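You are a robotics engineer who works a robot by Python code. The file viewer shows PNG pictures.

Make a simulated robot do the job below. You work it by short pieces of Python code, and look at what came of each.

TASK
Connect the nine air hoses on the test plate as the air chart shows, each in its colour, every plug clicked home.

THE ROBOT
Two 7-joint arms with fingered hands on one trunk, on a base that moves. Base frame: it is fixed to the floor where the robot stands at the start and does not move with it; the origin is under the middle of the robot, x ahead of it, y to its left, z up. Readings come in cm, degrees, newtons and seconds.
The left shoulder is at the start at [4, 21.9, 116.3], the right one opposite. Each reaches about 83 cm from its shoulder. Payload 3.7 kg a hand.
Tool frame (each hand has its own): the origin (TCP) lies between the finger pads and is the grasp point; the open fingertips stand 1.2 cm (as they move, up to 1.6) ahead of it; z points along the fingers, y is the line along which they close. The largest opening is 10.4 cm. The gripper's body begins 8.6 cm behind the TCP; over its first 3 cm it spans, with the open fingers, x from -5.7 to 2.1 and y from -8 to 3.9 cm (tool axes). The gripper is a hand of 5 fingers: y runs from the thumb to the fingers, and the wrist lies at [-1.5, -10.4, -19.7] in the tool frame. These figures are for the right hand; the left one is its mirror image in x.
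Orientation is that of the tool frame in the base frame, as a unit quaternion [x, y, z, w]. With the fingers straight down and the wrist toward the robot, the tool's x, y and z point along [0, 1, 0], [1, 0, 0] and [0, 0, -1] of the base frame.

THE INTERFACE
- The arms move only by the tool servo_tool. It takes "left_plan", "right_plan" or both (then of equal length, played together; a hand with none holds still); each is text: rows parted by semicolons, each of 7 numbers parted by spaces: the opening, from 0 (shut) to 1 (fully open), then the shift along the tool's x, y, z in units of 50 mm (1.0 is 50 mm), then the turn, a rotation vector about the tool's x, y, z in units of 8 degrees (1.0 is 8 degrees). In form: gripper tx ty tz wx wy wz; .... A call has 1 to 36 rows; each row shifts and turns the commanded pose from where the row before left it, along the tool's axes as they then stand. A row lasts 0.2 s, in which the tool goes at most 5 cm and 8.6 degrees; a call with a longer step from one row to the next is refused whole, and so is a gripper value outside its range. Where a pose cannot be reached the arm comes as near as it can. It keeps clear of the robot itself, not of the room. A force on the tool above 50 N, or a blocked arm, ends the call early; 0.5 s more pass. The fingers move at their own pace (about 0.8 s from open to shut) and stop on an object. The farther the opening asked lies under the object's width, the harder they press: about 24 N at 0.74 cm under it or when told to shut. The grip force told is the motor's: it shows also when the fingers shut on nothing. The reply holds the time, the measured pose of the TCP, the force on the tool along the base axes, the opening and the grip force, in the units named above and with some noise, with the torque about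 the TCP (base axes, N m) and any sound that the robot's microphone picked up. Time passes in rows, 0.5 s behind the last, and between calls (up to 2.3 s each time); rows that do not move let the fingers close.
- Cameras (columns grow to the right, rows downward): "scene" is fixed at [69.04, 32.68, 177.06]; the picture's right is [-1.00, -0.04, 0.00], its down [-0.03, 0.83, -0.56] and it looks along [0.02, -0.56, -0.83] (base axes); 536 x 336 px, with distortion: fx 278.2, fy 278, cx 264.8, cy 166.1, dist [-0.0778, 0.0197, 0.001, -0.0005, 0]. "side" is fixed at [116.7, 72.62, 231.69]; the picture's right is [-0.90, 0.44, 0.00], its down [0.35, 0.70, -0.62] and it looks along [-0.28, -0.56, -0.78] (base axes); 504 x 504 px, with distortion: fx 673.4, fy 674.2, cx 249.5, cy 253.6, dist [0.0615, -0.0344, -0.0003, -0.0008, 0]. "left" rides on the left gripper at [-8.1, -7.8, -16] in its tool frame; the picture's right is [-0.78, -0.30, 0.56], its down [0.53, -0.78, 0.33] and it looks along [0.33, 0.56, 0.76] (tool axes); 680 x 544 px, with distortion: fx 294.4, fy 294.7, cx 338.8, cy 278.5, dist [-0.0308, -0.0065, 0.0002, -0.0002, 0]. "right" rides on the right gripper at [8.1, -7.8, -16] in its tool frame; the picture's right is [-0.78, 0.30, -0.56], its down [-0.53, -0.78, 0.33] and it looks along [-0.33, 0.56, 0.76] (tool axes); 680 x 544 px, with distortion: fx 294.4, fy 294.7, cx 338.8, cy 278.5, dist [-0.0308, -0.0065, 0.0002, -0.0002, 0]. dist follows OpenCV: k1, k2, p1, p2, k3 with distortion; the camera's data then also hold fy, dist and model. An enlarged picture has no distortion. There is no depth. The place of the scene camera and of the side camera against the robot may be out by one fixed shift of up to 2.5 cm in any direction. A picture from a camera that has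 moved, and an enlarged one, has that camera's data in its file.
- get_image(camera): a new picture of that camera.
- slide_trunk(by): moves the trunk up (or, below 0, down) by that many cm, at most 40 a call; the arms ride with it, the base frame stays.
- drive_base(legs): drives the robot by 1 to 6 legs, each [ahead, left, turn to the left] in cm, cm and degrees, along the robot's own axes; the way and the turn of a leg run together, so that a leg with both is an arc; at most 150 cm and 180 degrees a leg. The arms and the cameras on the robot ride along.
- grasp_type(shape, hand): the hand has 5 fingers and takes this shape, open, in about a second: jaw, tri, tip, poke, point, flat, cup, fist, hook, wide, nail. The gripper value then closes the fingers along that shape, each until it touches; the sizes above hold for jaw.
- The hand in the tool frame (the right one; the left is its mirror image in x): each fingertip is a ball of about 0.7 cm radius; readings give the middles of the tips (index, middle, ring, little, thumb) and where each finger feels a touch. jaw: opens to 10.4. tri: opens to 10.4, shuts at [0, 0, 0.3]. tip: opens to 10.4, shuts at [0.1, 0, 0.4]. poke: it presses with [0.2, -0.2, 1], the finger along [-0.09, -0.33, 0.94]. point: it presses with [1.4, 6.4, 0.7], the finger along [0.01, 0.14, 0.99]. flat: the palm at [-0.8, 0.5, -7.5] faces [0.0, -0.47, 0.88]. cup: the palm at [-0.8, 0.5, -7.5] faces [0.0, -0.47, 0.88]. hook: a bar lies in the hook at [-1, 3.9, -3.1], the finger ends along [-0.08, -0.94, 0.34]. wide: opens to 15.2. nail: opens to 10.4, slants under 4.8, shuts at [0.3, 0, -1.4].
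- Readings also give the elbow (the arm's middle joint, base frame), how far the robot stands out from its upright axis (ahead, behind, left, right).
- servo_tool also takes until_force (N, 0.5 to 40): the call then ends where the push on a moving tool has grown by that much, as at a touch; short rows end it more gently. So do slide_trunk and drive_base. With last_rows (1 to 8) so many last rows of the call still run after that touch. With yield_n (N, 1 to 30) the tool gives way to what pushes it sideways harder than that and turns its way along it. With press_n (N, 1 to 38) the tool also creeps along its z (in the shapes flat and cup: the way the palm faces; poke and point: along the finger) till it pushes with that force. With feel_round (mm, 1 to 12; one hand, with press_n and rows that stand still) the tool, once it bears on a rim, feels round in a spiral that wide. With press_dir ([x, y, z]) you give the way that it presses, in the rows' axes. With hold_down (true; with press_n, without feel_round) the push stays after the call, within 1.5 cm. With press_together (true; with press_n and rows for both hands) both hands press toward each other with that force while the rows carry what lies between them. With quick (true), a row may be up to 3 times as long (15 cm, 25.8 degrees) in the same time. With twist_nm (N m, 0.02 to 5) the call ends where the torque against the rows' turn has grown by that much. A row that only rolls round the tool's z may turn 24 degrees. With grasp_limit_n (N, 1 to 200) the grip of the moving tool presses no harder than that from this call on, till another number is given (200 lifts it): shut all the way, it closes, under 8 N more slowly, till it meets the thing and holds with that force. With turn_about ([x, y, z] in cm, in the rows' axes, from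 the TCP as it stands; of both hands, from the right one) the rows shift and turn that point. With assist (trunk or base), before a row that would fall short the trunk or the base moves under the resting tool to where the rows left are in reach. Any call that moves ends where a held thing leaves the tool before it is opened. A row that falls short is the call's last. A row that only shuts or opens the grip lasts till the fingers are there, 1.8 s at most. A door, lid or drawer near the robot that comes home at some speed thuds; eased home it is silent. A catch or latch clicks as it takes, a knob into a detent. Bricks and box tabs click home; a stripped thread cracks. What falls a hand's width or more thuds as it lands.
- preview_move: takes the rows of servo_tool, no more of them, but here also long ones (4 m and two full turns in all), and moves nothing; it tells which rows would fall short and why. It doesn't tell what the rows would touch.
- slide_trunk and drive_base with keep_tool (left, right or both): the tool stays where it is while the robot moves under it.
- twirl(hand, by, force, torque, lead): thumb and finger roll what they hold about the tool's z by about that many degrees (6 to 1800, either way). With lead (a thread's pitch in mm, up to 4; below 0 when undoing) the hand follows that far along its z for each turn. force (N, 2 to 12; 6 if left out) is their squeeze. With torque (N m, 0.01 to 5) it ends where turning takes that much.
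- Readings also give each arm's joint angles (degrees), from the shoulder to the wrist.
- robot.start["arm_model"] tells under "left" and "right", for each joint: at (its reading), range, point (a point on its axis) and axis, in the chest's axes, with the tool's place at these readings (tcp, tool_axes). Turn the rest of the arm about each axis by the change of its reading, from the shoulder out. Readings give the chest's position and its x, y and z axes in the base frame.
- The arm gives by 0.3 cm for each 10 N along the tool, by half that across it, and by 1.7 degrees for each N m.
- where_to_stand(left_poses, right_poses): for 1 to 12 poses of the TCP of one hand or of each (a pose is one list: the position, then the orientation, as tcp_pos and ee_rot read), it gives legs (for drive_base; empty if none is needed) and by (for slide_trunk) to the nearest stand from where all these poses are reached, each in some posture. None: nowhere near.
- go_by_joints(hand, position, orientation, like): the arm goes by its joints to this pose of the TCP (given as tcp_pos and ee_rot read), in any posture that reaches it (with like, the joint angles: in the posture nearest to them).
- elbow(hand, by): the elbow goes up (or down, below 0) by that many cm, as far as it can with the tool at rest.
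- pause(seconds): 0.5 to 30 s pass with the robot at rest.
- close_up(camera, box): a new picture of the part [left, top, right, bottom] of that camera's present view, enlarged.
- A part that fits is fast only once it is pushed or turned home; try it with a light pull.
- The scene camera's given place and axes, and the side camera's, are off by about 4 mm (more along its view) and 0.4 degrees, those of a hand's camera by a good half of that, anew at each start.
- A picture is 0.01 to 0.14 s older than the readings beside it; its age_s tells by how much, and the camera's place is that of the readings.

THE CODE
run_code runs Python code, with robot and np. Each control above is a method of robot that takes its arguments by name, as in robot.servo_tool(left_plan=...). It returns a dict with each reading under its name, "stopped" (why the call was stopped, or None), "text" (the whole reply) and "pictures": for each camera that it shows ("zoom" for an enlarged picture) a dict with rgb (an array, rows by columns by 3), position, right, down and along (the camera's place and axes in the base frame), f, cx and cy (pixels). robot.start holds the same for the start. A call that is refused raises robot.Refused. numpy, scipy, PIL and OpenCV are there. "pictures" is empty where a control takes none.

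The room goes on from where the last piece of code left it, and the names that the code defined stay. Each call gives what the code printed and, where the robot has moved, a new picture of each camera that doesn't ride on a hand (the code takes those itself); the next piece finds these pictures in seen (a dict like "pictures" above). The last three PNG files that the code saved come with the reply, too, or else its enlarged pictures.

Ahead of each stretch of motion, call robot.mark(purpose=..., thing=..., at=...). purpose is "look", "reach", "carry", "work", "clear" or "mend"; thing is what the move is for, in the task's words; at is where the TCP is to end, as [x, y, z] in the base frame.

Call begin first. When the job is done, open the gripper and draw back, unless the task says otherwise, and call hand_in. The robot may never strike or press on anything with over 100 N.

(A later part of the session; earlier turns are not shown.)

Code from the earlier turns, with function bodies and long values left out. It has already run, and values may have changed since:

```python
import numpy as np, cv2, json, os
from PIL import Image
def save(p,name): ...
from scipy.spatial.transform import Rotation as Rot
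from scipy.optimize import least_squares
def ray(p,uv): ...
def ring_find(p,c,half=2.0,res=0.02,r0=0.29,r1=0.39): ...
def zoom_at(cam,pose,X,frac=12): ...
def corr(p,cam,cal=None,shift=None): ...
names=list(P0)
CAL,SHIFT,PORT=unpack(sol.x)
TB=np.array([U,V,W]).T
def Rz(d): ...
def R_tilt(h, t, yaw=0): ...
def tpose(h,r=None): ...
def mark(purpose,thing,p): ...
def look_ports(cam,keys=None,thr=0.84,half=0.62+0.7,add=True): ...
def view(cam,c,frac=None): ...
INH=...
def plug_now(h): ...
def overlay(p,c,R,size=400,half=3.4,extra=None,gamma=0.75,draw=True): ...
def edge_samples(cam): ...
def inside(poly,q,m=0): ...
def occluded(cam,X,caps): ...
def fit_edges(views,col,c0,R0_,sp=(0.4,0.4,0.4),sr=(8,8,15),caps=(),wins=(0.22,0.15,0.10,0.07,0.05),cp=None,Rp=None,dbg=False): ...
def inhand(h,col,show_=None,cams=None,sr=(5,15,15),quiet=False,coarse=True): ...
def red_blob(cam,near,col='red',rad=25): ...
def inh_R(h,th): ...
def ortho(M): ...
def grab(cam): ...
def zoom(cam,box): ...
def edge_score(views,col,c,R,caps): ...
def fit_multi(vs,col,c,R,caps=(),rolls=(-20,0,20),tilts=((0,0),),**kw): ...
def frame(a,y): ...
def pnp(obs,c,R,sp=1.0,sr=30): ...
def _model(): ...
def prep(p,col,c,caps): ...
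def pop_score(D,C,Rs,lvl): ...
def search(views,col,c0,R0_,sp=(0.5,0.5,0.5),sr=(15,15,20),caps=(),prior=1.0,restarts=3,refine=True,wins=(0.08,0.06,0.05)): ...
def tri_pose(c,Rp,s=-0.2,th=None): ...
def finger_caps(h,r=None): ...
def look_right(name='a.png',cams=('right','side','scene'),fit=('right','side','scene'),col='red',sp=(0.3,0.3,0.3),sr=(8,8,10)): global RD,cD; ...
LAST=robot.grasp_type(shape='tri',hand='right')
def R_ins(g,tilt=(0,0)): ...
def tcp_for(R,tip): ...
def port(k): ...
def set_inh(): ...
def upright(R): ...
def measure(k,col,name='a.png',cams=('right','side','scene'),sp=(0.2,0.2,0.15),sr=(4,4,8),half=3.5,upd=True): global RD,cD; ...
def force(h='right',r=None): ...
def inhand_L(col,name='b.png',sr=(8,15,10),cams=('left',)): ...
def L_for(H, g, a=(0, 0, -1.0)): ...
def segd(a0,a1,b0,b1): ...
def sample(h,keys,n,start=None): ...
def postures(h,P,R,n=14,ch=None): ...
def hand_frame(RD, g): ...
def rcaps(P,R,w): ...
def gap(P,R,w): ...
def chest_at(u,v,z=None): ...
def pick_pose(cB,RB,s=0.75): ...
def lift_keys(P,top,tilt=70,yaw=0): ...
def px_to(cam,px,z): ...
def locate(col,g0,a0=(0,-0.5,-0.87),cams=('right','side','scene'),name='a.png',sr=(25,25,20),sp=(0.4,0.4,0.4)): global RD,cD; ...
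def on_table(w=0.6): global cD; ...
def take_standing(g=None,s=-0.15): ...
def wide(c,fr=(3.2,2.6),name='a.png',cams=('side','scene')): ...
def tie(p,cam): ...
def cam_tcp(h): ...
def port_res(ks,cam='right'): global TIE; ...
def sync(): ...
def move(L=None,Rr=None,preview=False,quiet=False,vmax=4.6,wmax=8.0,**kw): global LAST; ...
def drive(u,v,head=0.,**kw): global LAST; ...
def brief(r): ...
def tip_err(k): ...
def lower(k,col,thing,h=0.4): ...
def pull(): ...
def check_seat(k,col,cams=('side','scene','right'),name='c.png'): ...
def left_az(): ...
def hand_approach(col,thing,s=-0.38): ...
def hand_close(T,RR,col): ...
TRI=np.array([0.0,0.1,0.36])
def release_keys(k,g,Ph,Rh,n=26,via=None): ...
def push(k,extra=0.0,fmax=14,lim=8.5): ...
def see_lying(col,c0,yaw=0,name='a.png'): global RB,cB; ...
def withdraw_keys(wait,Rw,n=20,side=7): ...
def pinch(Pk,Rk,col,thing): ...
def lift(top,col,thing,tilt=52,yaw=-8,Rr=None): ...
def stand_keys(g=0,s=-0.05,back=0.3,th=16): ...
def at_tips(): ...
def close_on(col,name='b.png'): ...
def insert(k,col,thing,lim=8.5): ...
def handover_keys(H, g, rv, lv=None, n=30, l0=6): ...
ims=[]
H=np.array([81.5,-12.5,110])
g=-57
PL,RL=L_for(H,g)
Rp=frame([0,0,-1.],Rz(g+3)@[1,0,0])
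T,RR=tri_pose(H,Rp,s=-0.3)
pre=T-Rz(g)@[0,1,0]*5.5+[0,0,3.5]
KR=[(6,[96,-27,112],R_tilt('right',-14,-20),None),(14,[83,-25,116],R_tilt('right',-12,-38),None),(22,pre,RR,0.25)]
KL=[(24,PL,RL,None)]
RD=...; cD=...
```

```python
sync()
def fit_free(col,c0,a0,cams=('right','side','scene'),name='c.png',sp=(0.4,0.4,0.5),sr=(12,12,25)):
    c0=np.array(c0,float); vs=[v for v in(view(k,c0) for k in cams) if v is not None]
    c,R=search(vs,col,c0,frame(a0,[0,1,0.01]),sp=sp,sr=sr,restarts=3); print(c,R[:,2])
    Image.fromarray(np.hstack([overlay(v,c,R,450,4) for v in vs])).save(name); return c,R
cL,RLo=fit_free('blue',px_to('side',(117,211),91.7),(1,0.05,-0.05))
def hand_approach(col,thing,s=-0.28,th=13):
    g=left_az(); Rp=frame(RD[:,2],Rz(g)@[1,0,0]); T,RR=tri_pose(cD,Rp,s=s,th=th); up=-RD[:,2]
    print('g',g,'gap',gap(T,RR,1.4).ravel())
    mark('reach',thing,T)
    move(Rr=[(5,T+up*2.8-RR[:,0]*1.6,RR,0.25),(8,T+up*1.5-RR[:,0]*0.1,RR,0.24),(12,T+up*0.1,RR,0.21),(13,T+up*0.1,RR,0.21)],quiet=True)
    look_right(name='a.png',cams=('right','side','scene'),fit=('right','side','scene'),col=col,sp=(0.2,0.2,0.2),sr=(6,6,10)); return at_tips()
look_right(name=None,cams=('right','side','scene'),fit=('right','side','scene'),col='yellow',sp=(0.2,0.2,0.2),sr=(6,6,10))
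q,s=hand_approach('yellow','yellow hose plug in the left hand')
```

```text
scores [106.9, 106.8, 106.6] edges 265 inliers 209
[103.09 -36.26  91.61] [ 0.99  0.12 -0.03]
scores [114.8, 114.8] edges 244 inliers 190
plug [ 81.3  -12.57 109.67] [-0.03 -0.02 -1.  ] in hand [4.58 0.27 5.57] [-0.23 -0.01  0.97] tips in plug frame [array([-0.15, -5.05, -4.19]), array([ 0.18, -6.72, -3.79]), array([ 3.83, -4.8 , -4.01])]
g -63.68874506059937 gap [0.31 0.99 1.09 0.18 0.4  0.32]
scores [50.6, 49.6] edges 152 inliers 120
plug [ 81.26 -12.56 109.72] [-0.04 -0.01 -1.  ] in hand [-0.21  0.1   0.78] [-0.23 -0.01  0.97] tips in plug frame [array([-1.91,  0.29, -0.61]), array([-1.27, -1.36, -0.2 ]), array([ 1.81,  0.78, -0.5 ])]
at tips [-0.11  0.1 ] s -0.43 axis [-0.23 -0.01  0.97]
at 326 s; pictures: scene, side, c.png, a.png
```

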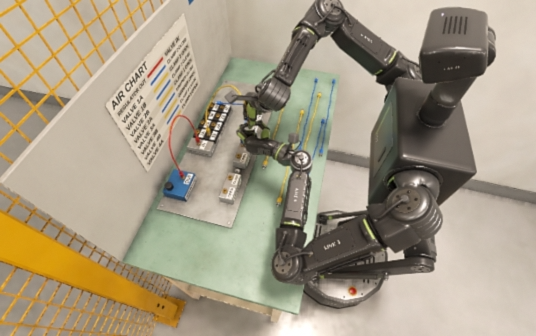

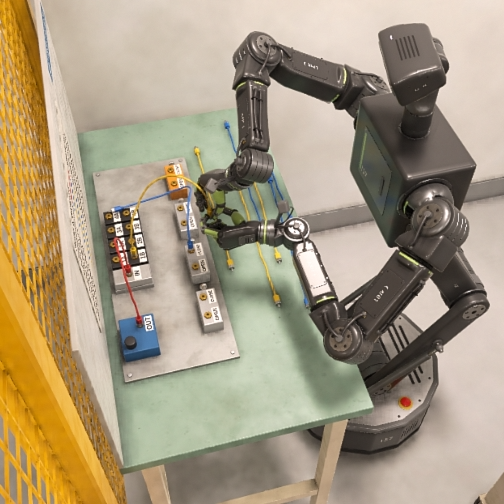

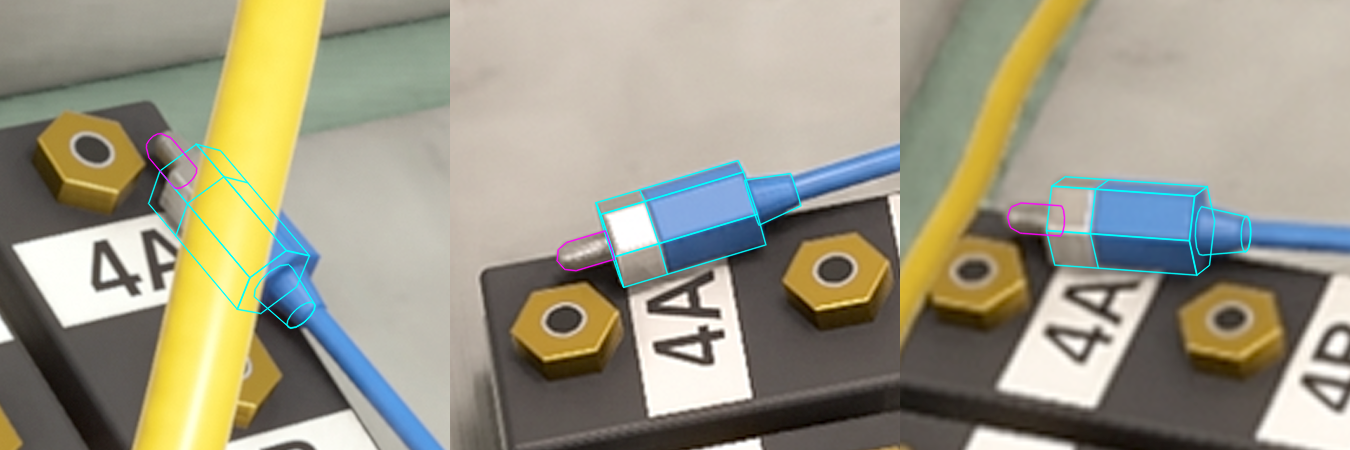

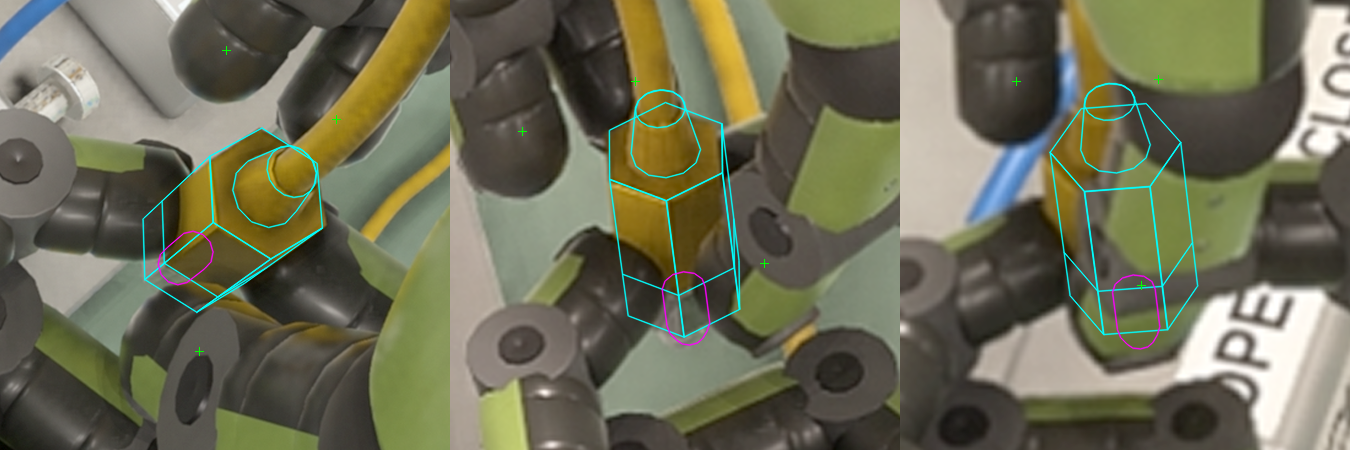

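```python
def close_on(col,name='b.png',st=None):
    q,s=at_tips(); P,R=tpose('right'); d=R@np.array([q[0]-TRI[0],q[1]-TRI[1],0])
    if st is not None: d=d+RD[:,2]*(st-s)
    d=0.8*d*(np.linalg.norm(d)>0.08)
    K=[(2,P+d,R,None),(3,P+d,R,0.0),(6,P+d,R,0.0)] if d.any() else [(1,P,R,0.0),(4,P,R,0.0)]
    move(Rr=K,grasp_limit_n=7.5)
    look_right(name=name,col=col,sp=(0.12,0.12,0.12),sr=(4,4,12)); at_tips(); print(np.array(LAST['right_fingertips'])[[0,1,4]].ravel())
close_on('yellow',st=-0.3)
```

```text
at tips [-0.11  0.1 ] s -0.43 axis [-0.23 -0.01  0.97]
t=328.2 stopped=None
 l P[ 82.03 -13.51 108.81] e[158.6 -86.4 125.5] F[-1.5  1.5 -1.4] w=0.70 gf=24.0 q[ 50  26 -78 120 -30 -67 172]
 r P[ 81.2  -12.61 110.36] e[-63.8  10.8   0.1] F[ 1.  -1.6  1.1] w=0.56 gf=7.5 q[ 121    9 -111   96   90  -98  147]
  | left_touch: [[-0.35, 0.64, -1.45], -, -, -, [-0.41, -0.85, -1.42]]
  | right_touch: [[0.68, 0.16, 0.83], [-0.93, 0.39, 0.62], -, -, [-0.03, -0.87, 0.36]]
  off target {'right': array([ 0.02, -0.12, -0.05])}
scores [18.5, 18.3] edges 96 inliers 82
plug [ 81.24 -12.51 109.74] [-0.04  0.07 -1.  ] in hand [-0.04 -0.07  0.62] [-0.2  -0.08  0.98] tips in plug frame [array([-0.62,  0.74, -0.45]), array([-0.63, -1.14, -0.08]), array([ 1.39,  0.44, -0.15])]
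at tips [ 0.01 -0.05] s -0.27 axis [-0.2  -0.08  0.98]
[ 0.92  0.32  0.39 -0.9   0.89  0.45  0.   -1.51  0.35]
at 328 s; pictures: scene, side, b.png
```

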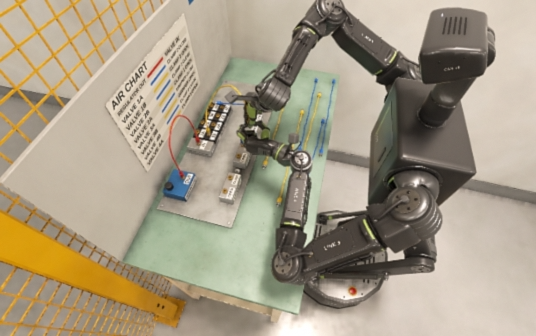

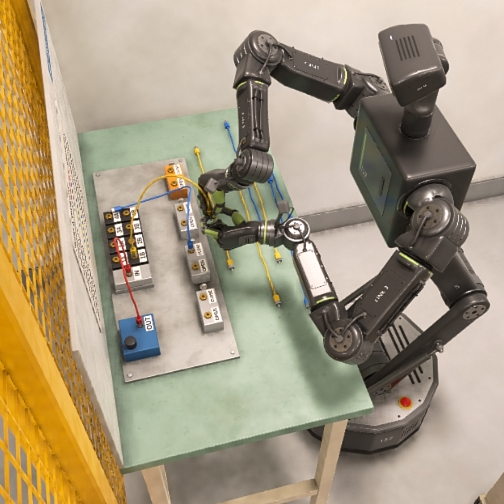

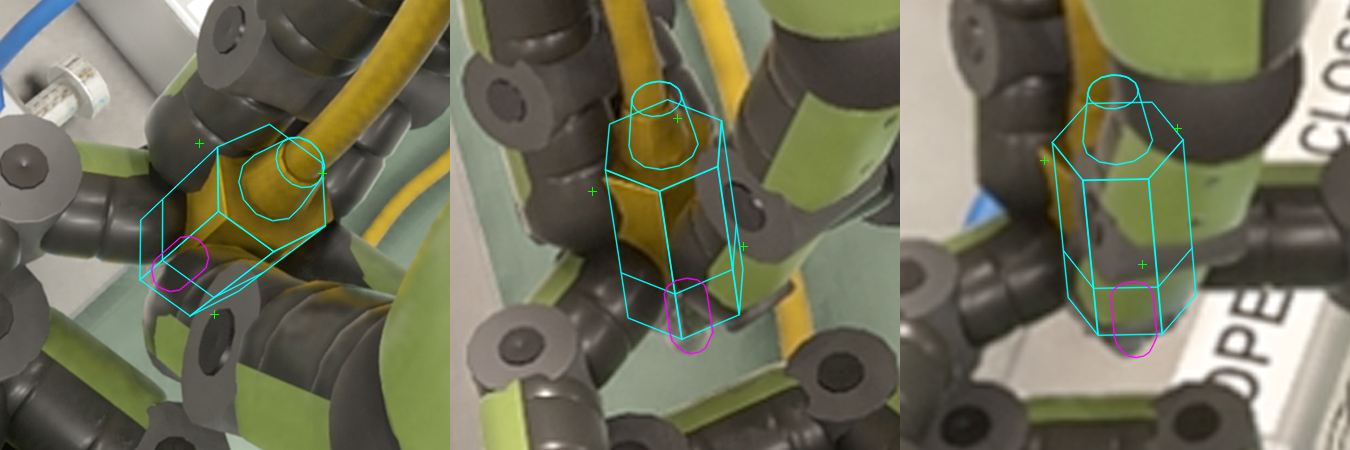

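```python
P,R=tpose('right'); INH['right']=(np.array([-0.05,-0.12,0.62]),frame([-0.2,-0.04,0.98],R.T@RD[:,1]))
KL,KR,Tp=release_keys('C2O',-62,np.array([80,20,110.]),R_tilt('left',10,-45))
if move(L=KL,Rr=KR,preview=True):
    mark('carry','yellow hose plug to CLAMP 2 OPEN',Tp)
    move(L=KL,Rr=KR)
    measure('C2O','yellow',sp=(0.25,0.25,0.2),sr=(8,8,15)); save(grab('right'),'b.png'); print(np.array(LAST['right_fingertips'])[[0,1,4]].ravel()); wide([92,-18,100.],fr=(5,4),name='e.png')
```

```text
Traceback (most recent call last):
  File "code163", line 4, in <module>
    if move(L=KL,Rr=KR,preview=True):
       ~~~~^^^^^^^^^^^^^^^^^^^^^^^^^
  File "code133", line 18, in move
    if n>36: raise Exception('too many rows')
             ^^^^^^^^^^^^^^^^^^^^^^^^^^^^^^^^
Exception: too many rows
at 328 s; pictures: none, as the robot has not moved
```

```python
def slerp(Ra,Rb,t): return Rot.from_rotvec(Rot.from_matrix(Rb@Ra.T).as_rotvec()*t).as_matrix()@Ra
def release_keys(k,g,Ph,Rh,n=28,via=None,Rvia=None,wait=8):
    P,R=tpose('left'); z=R[:,2].copy(); z[2]=0; z/=np.linalg.norm(z)
    mid=(P-z*9+np.asarray(Ph))/2; mid[2]=max(P[2]-3,104,mid[2])
    KL=[(2,P,R,0.26),(3,P,R,0.26),(6,P-z*3+[0,0,-0.7],R,None),(10,P-z*9+[0,0,-0.5],slerp(R,Rh,0.13),None),((10+n)/2,mid if via is None else via,slerp(R,Rh,0.62),None),(n,Ph,Rh,0.25)]
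    Ri=R_ins(g); Tp=tcp_for(Ri,port(k)+[0,0,2.5]); P,R=tpose('right')
    KR=[(wait,P,R,None)]+(Rvia or [])+[(n,Tp,Ri,None)]
    return KL,KR,Tp
KL,KR,Tp=release_keys('C2O',-62,np.array([80,20,110.]),R_tilt('left',0,-35))
if move(L=KL,Rr=KR,preview=True):
    mark('carry','yellow hose plug to CLAMP 2 OPEN',Tp)
    move(L=KL,Rr=KR)
    measure('C2O','yellow',sp=(0.25,0.25,0.2),sr=(8,8,15)); save(grab('right'),'b.png'); print(np.array(LAST['right_fingertips'])[[0,1,4]].ravel()); wide([92,-18,100.],fr=(5,4),name='e.png')
```

```text
28 rows: every row is in reach
t=335.5 stopped=None
 l P[ 80.22  20.26 110.16] e[-34.6   0.1  -0.1] F[ 0.5  0.  -0.1] w=2.79 gf=0.1 q[101  70 -87 108  96 -65   3]
 r P[ 86.26 -11.46  97.39] e[-61.4  11.5  -2.4] F[-0.1  1.1  0.1] w=0.39 gf=5.5 q[ 103    3 -117   85   74  -91  148]
  | right_touch: [[0.69, 0.26, 0.14], [-0.54, 0.45, 0.49], -, -, [0.2, -0.8, 0.32]]
  off target {'left': array([0.22, 0.26, 0.16]), 'right': array([ 0.02,  0.11, -0.02])}
scores [26.0, 25.9] edges 80 inliers 72
axis [ 0.04  0.09 -0.99] in hand [-0.29  0.28  1.03] [-0.12 -0.1   0.99] tip-port [ 0.2  -0.09  2.06]
[ 0.89  0.16  0.28 -0.93  0.9   0.42  0.05 -1.34  0.32]
at 336 s; pictures: scene, side, a.png, b.png, e.png
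```

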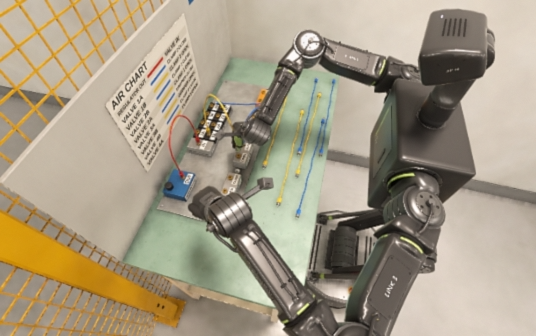

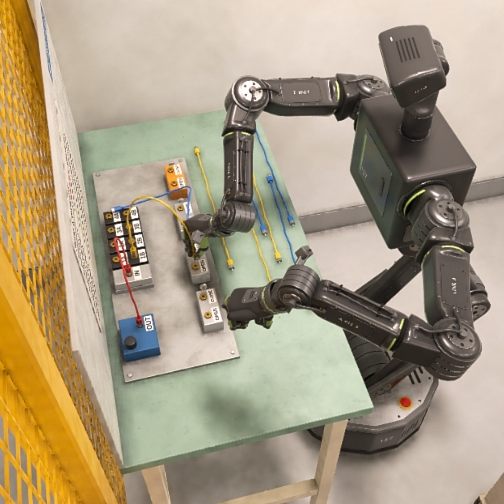

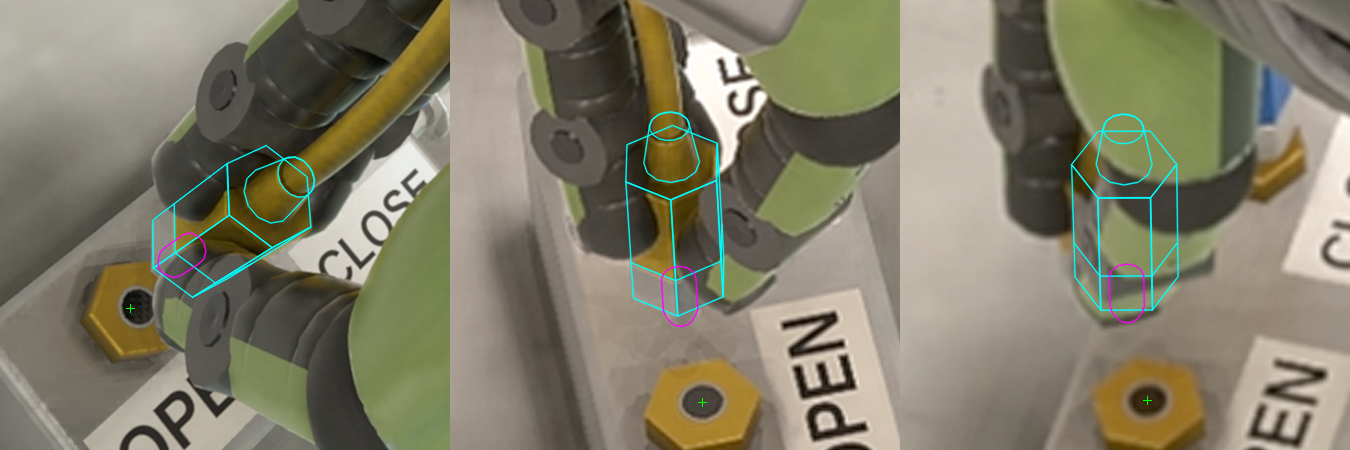

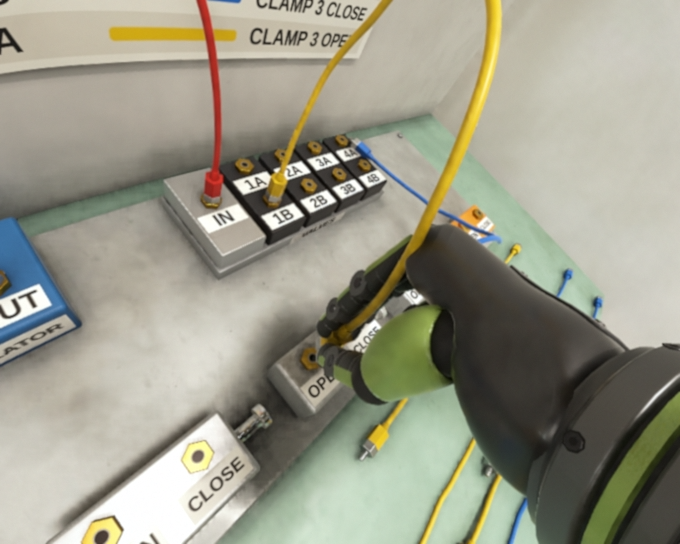

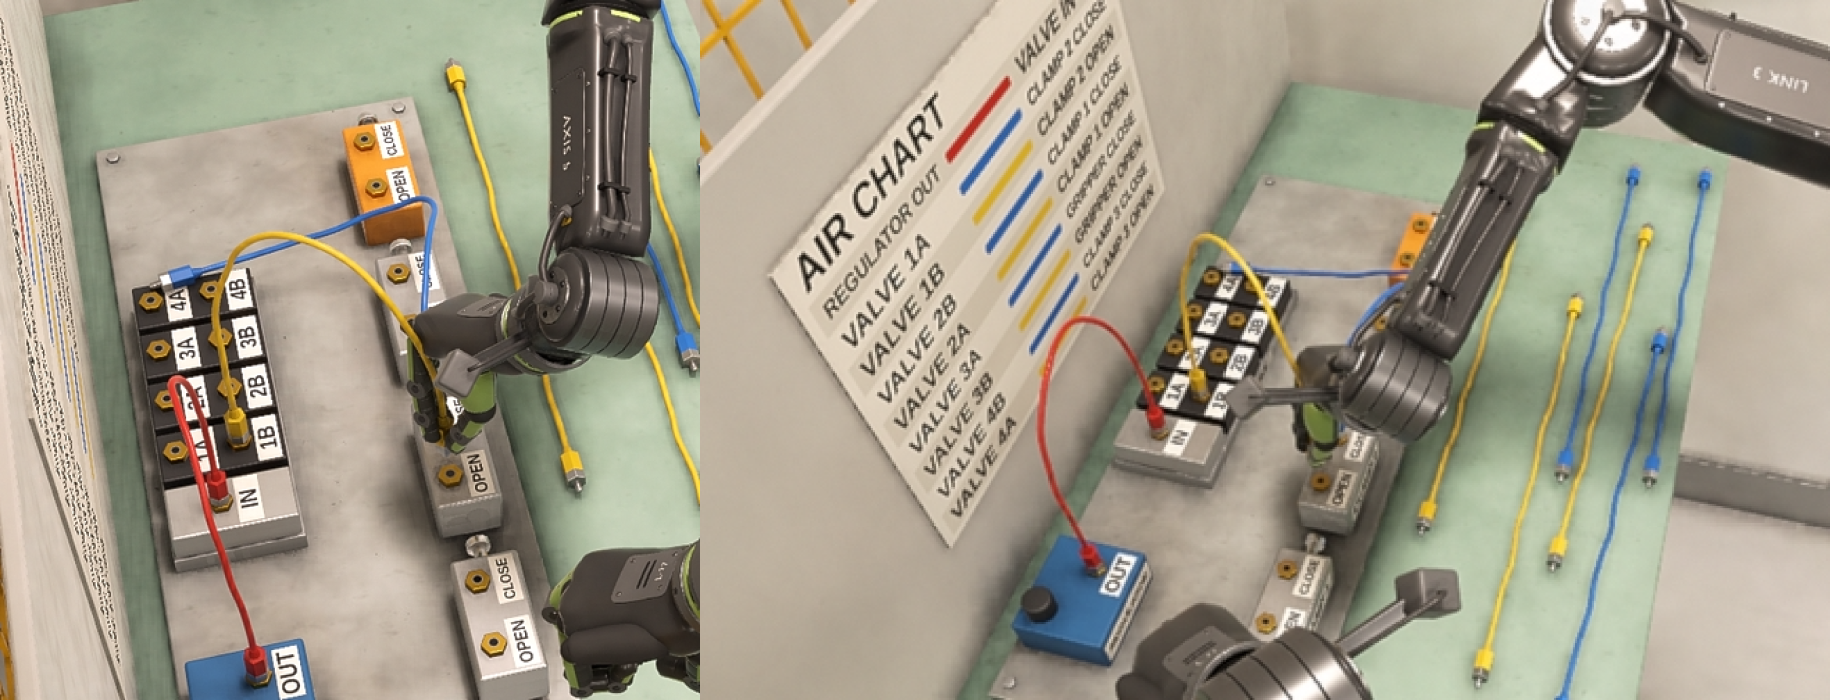

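```python
def finger_centre():
    ft=np.array(LAST['right_fingertips'])[[0,1,4]]; a=INH['right'][1][:,2]; E=frame(a,[0,1,0]); f=ft@E; r=np.array([0,0,0.07])
    o=least_squares(lambda x:np.hypot(f[:,0]-x[0],f[:,1]-x[1])-x[2]-r,[0,0,1.25]).x
    return E@np.array([o[0],o[1],f[:,2].mean()]),o[2]
def from_fingers(s=-0.3,a=None):
    if a is not None: INH['right']=(INH['right'][0],frame(a,INH['right'][1][:,1]))
    c,r=finger_centre(); INH['right']=(c-s*INH['right'][1][:,2],INH['right'][1]); print('finger centre',c,'r %.2f'%r)
sync(); from_fingers(-0.35,[-0.12,-0.07,0.99])
measure('C2O','yellow',sp=(0.08,0.08,0.25),sr=(5,5,15),half=2.6); at_tips()
for cam in('right',): print(look_ports(cam,keys=['C2O','C1C','C1O','2B','1A'],add=False) is None)
```

```text
finger centre [-0.29 -0.12  0.3 ] r 1.20
scores [21.3, 21.3] edges 82 inliers 70
axis [ 0.04  0.1  -0.99] in hand [-0.28  0.24  1.  ] [-0.11 -0.11  0.99] tip-port [ 0.18 -0.02  2.1 ]
at tips [-0.21  0.31] s -0.64 axis [-0.11 -0.11  0.99]
right {'2B': array([-0.03, -0.2 ]), '1A': array([ 0.01, -0.2 ])}
False
at 336 s; pictures: a.png
```

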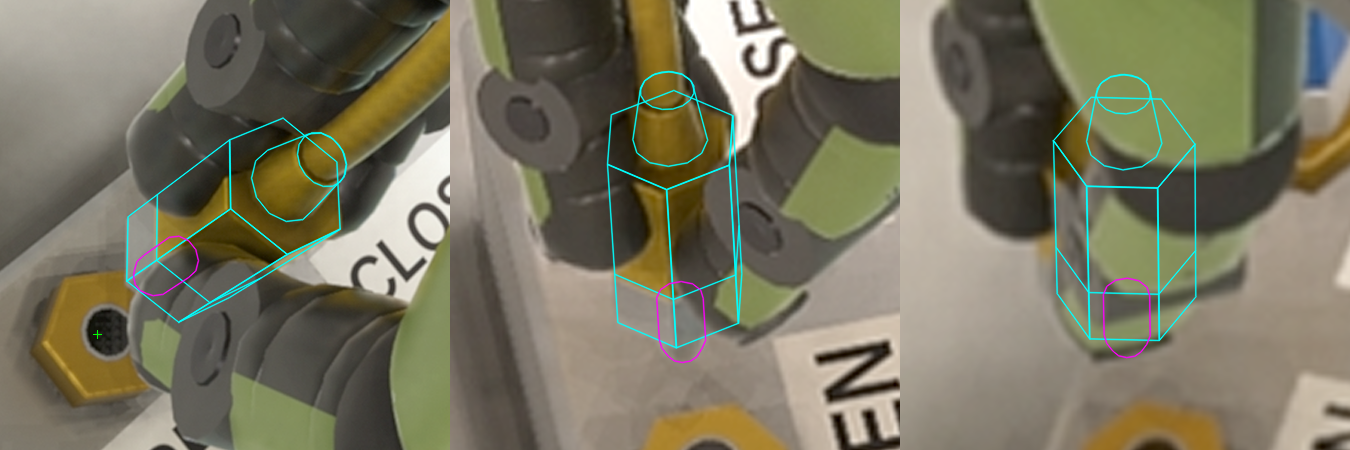

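```python
DELTA={'right':np.zeros(3),'left':np.zeros(3)}   # base frame, valid till the next move
FILLED={'IN','OUT','1B','C2C'}
def tie(p,cam):
    p=dict(p); p['rep']=p['position']
    for k in('position','right','down','along'): p[k]=np.array(p[k],float)
    if cam in DELTA: p['position']=p['position']+DELTA[cam]
    return p
def sync():
    for h in('left','right'):
        DELTA[h]=np.zeros(3)
        P,R=cam_tcp(h); LAST.setdefault(h+'_raw',LAST[h+'_tcp_pos']); LAST[h+'_tcp_pos']=list(TB@P); LAST[h+'_ee_rot']=list(Rot.from_matrix(TB@R).as_quat())
def hole_px(z,k):
    g=np.asarray(z['rgb']).astype(np.float32); Xw,uv,mx,t=ring_find(z,PORT[k],half=1.1); return uv,mx
def fix(cam='right',thr=0.72,verbose=True):
    sync_h=DELTA[cam].copy(); pc=corr(grab(cam),cam); obs=[]; info={}
    for k in names:
        if k in FILLED: continue
        d=PORT[k]-pc['position']
        if d@pc['along']<3 or np.linalg.norm(d)>42 or -d[2]/np.linalg.norm(d)<0.45: continue
        z=zoom_at(cam,pc,PORT[k])
        if z is None: continue
        z=corr(z,cam); uv,mx=hole_px(z,k)
        if mx>thr:
            r=np.ravel(ray(z,uv)); r=r/np.linalg.norm(r); obs.append((k,r,d,mx))
    if not obs: print('no ports'); return
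    def res(t):
        o=[t/0.15]
        for k,r,d,mx in obs:
            e=(d-t)-r*((d-t)@r); o.append(e/(0.02+0.002*np.linalg.norm(d)))
        return np.concatenate(o)
    t=least_squares(res,np.zeros(3),loss='soft_l1').x
    DELTA[cam]=DELTA[cam]+t; LAST[cam+'_tcp_pos']=list(np.array(LAST[cam+'_tcp_pos'])+t)
    if verbose: print('fix',cam,TB.T@t,'raw-cam',TB.T@(np.array(LAST[cam+'_raw'])-np.array(LAST[cam+'_tcp_pos'])+t),{k:(round(float(mx),2),round(float(np.linalg.norm(np.cross(d-t,r))),2)) for k,r,d,mx in obs})
sync(); fix(thr=0.6); from_fingers(-0.35,[-0.12,-0.07,0.99])
measure('C2O','yellow',sp=(0.08,0.08,0.25),sr=(5,5,15),half=2.6); at_tips()
```

```text
fix right [ 0.05  0.12 -0.06] raw-cam [ 0.04  0.12 -0.09] {'1A': (0.91, 0.03), '2A': (0.83, 0.01), '2B': (0.92, 0.02), '3A': (0.93, 0.03), '3B': (0.92, 0.03), 'C1O': (0.62, 0.01), 'C1C': (0.61, 0.0), 'C2O': (0.72, 0.01)}
finger centre [-0.29 -0.12  0.3 ] r 1.20
scores [26.7, 26.6] edges 98 inliers 82
axis [ 0.03  0.07 -1.  ] in hand [-0.    0.02  0.46] [-0.14 -0.09  0.99] tip-port [0.24 0.3  2.6 ]
at tips [0.01 0.03] s -0.10 axis [-0.14 -0.09  0.99]
at 336 s; pictures: a.png
```

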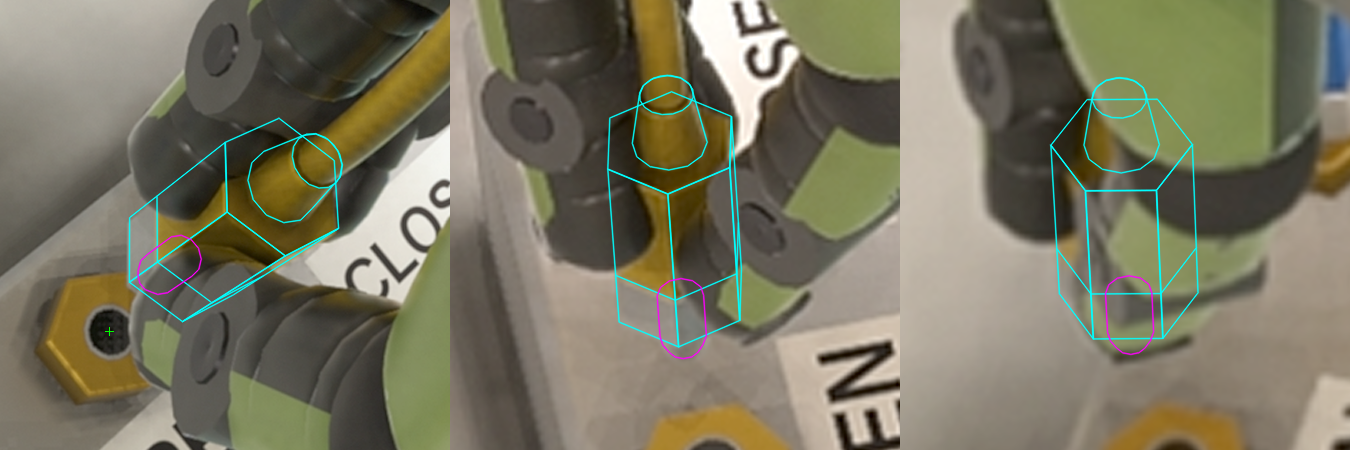

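```python
def sync():
    for h in('left','right'):
        DELTA[h]=np.zeros(3)
        P,R=cam_tcp(h); LAST.setdefault(h+'_raw',LAST[h+'_tcp_pos']); LAST.setdefault(h+'_rawq',LAST[h+'_ee_rot'])
        DELTA[h]=0.5*(np.array(LAST[h+'_raw'])-TB@P)
        LAST[h+'_tcp_pos']=list(TB@P+DELTA[h]); LAST[h+'_ee_rot']=list(Rot.from_matrix(TB@R).as_quat())
def lower(k,col,thing,h=0.45):
    Ri=upright(tpose('right')[1]); Tp=tcp_for(Ri,port(k)+[-0.02,0,h])
    mark('work',thing,Tp-[0,0,1.5])
    move(Rr=[(6,Tp,Ri,None)],quiet=True); fix(thr=0.6); measure(k,col,sp=(0.08,0.08,0.12),sr=(3,3,6),half=2.8); return tip_err(k)
e=lower('C2O','yellow','yellow hose plug into CLAMP 2 OPEN'); print(np.array(LAST['right_fingertips'])[[0,1,4]].ravel())
```

```text
fix right [0.05 0.12 0.  ] raw-cam [-0.03  0.02  0.01] {'1A': (0.91, 0.01), '2A': (0.92, 0.01), '2B': (0.92, 0.01), '3A': (0.93, 0.01), '3B': (0.93, 0.01), '4B': (0.91, 0.02), 'C1C': (0.6, 0.01)}
scores [31.3, 31.3] edges 79 inliers 64
axis [-0.   -0.01 -1.  ] in hand [0.   0.02 0.48] [-0.14 -0.08  0.99] tip-port [-0.06 -0.07  0.46]
[ 0.89  0.16  0.28 -0.93  0.9   0.42  0.05 -1.34  0.32]
at 337 s; pictures: scene, side, a.png
```

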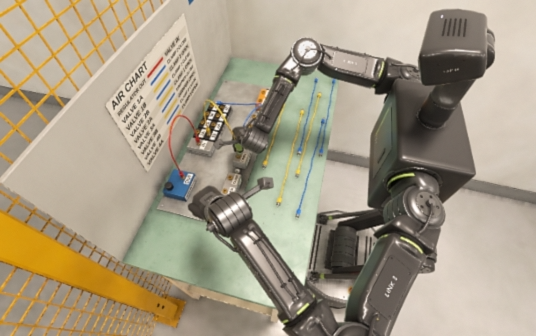

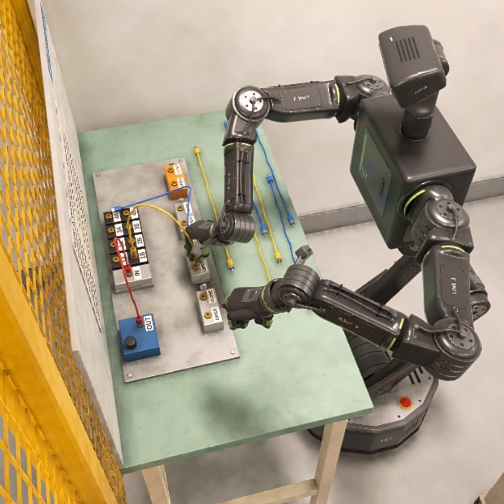

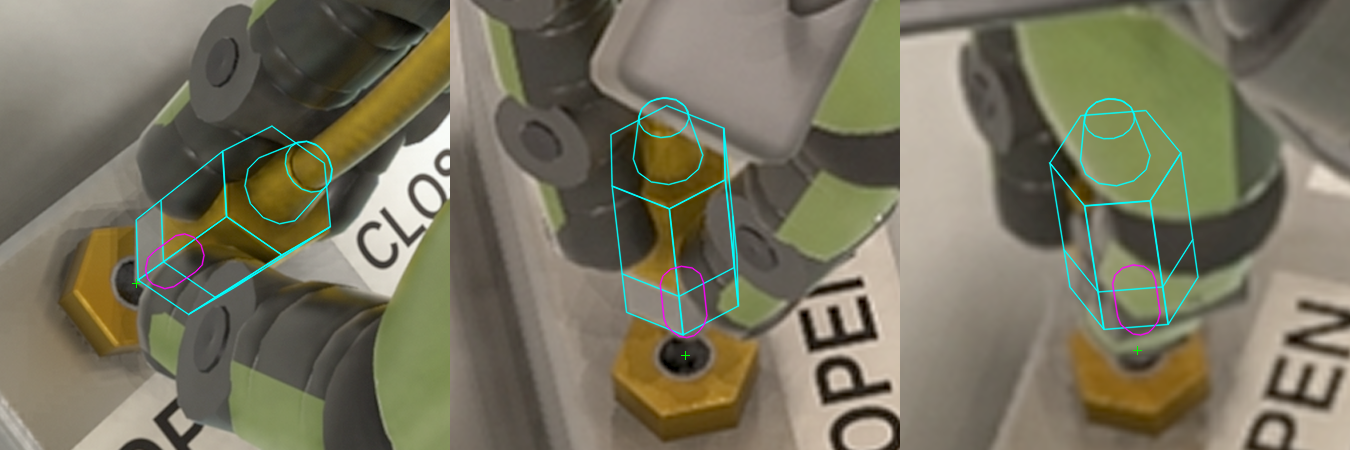

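```python
if push('C2O'): pull()
measure('C2O','yellow',name='b.png',upd=False,sp=(0.1,0.1,0.3));
```

```text
t=339.9 stopped=stopped in row 11 (right hand): the force on the tool changed by as much as was asked; the commanded pose now lies on the row's line, as far along as the tool got
 l P[ 80.19  20.16 110.09] e[-34.7   0.1  -0.1] F[ 0.2 -0.9  0.7] w=2.79 gf=0.0 q[101  70 -87 108  96 -65   3]
 r P[ 86.02 -11.37  93.86] e[-61.    7.7  -4.9] F[-1.3 -1.   1.4] w=0.07 gf=8.0 q[  98    0 -118   80   71  -93  146]
  | right_touch: [[0.7, 0.07, -0.09], [-0.53, 0.43, 0.72], -, -, [0.25, -0.75, 0.32]]
  | stopped in row 11 (right hand): the force on the tool changed by as much as was asked; the commanded pose now lies on the row's line, as far along as the tool got
  off target {'right': array([-0.07,  0.02,  0.9 ])}
[ 0.9  -0.08  0.39 -0.99  0.73  0.4   0.07 -1.29  0.3 ]
scores [12.6, 10.4] edges 57 inliers 49
axis [ 0.01  0.02 -1.  ] in hand [ 0.08 -0.02  1.22] [-0.12 -0.09  0.99] tip-port [ 0.04  0.17 -1.63]
at 340 s; pictures: scene, side, b.png
```

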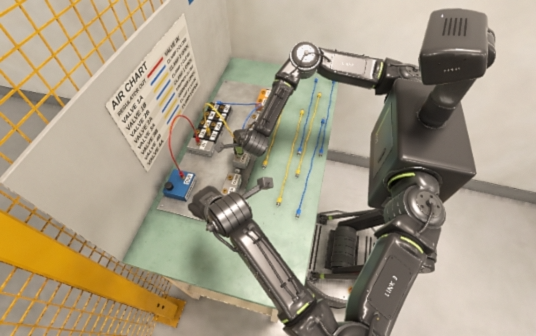

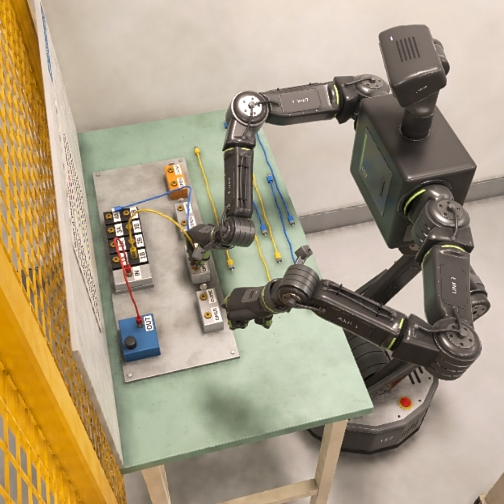

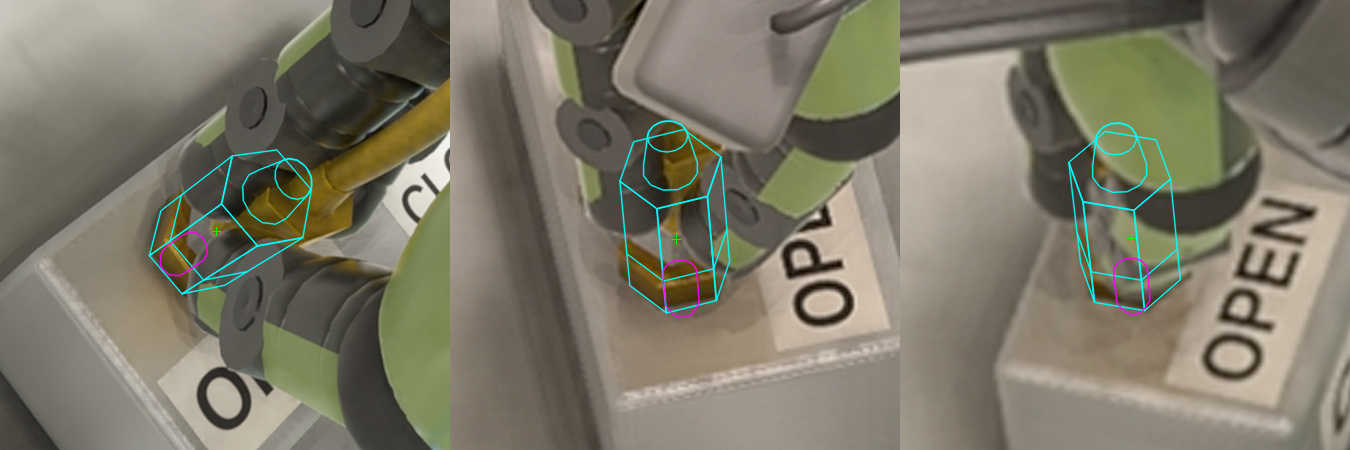

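```python
sync(); fix(thr=0.6)
c0=port('C2O')+[0,0,1.9]; vs=[view(c,c0,frac=8 if c=='right' else 12) for c in('right','side','scene')]
cD,RD=search(vs[:2],'yellow',c0,frame([0,0,-1.],[1,0,0]),sp=(0.15,0.15,0.35),sr=(6,6,25),restarts=4,caps=finger_caps('right')); print(tip_err('C2O'),RD[:,2]); at_tips()
Image.fromarray(np.vstack([np.hstack([overlay(v,cD,RD,600,2.6,draw=d,gamma=0.6,extra=[port('C2O')]) for v in vs[:2]]) for d in(True,False)])).save('a.png')
```

```text
fix right [ 0.02  0.   -0.  ] raw-cam [0.02 0.   0.05] {'1A': (0.91, 0.01), '2A': (0.91, 0.0), '2B': (0.91, 0.0), '3A': (0.93, 0.01), '3B': (0.93, 0.01)}
scores [14.0, 13.9, 13.9, 13.9] edges 42 inliers 38
[ 0.25  0.   -1.05] [ 0.11 -0.08 -0.99]
at tips [ 0.17 -0.09] s -0.31 axis [-0.08  0.04  1.  ]
at 340 s; pictures: a.png
```

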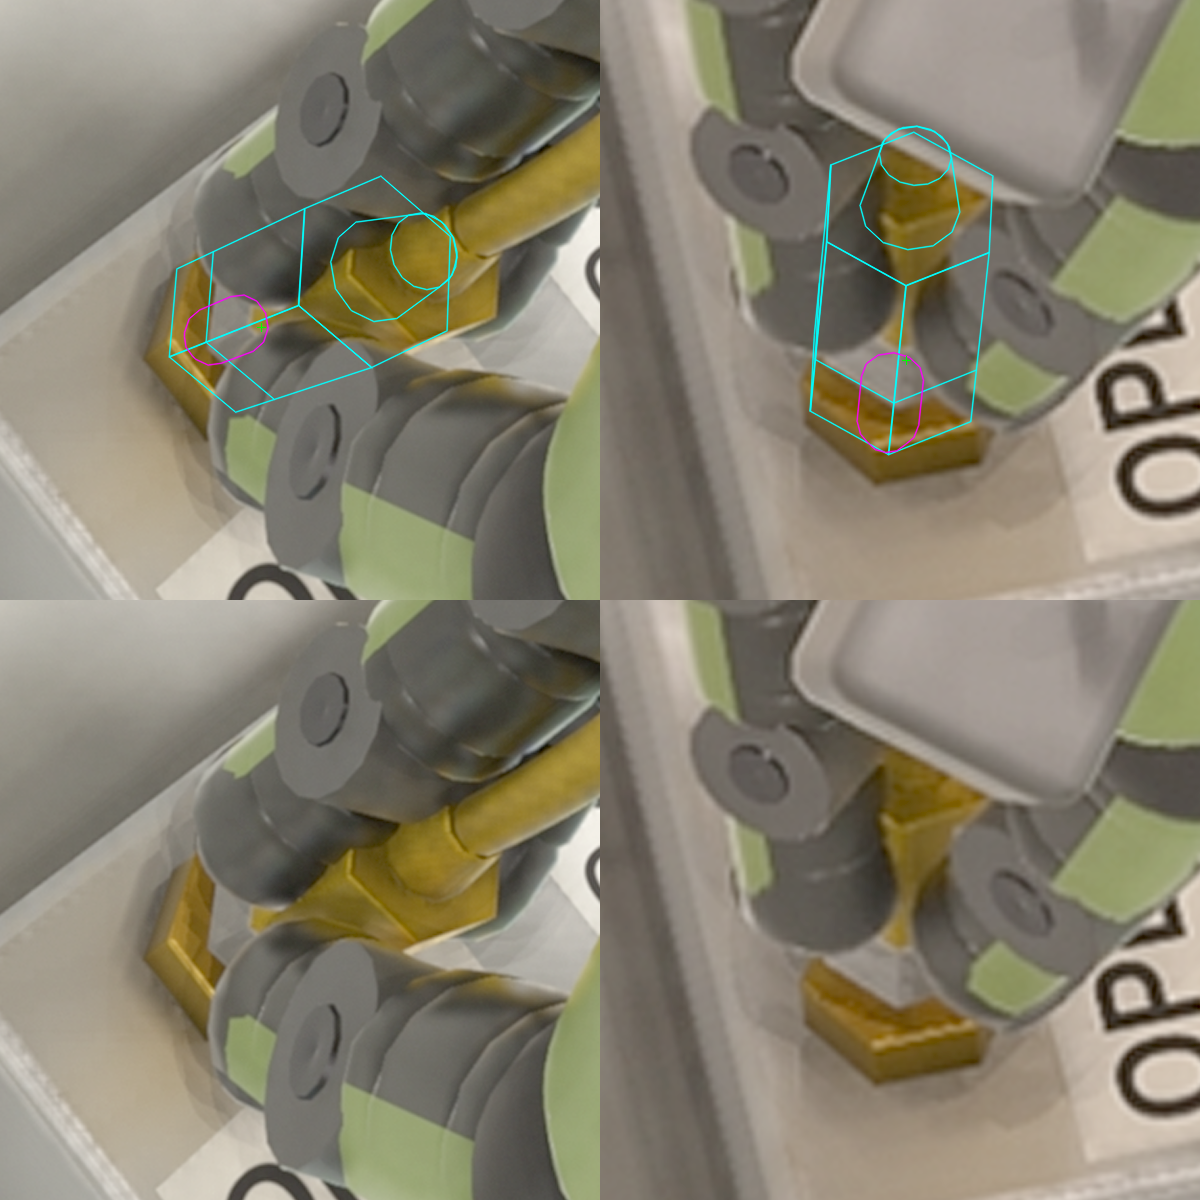

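```python
P,R=tpose('right')
mark('mend','yellow hose plug in CLAMP 2 OPEN, centre the grip',P)
move(Rr=[(2,P,R,0.19),(4,P,R,0.19)])
fix(thr=0.6); c0=port('C2O')+[0,0,2.05]; vs=[view(c,c0,frac=8 if c=='right' else 12) for c in('right','side','scene')]
cD,RD=search(vs,'yellow',c0,frame([0,0,-1.],[1,0,0]),sp=(0.15,0.15,0.35),sr=(6,6,25),restarts=4,caps=finger_caps('right')); print(tip_err('C2O'),RD[:,2]); at_tips()
Image.fromarray(np.vstack([np.hstack([overlay(v,cD,RD,600,2.6,draw=d,gamma=0.6,extra=[port('C2O')]) for v in vs[:2]]) for d in(True,False)])).save('a.png')
```

```text
t=341.7 stopped=None
 l P[ 80.2   20.17 110.11] e[-34.6   0.1  -0.1] F[ 0.   0.1 -0.1] w=2.79 gf=0.0 q[101  70 -87 108  96 -65   3]
 r P[ 86.02 -11.4   93.74] e[-61.    7.8  -4.8] F[-0.2  0.2  0.8] w=2.01 gf=0.0 q[  98    0 -118   80   71  -93  146]
  off target {'right': array([-0.02, -0.04, -0.12])}
fix right [0.03 0.01 0.01] raw-cam [-0.03 -0.02  0.01] {'1A': (0.91, 0.01), '2A': (0.92, 0.01), '2B': (0.92, 0.01), '3A': (0.93, 0.01), '3B': (0.93, 0.0)}
scores [70.9, 70.8, 70.7, 69.2] edges 168 inliers 157
[ 0.   -0.01 -0.53] [ 0.05 -0.01 -1.  ]
at tips [0.01 0.05] s 0.34 axis [-0.09 -0.05  0.99]
at 342 s; pictures: scene, side, a.png
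```

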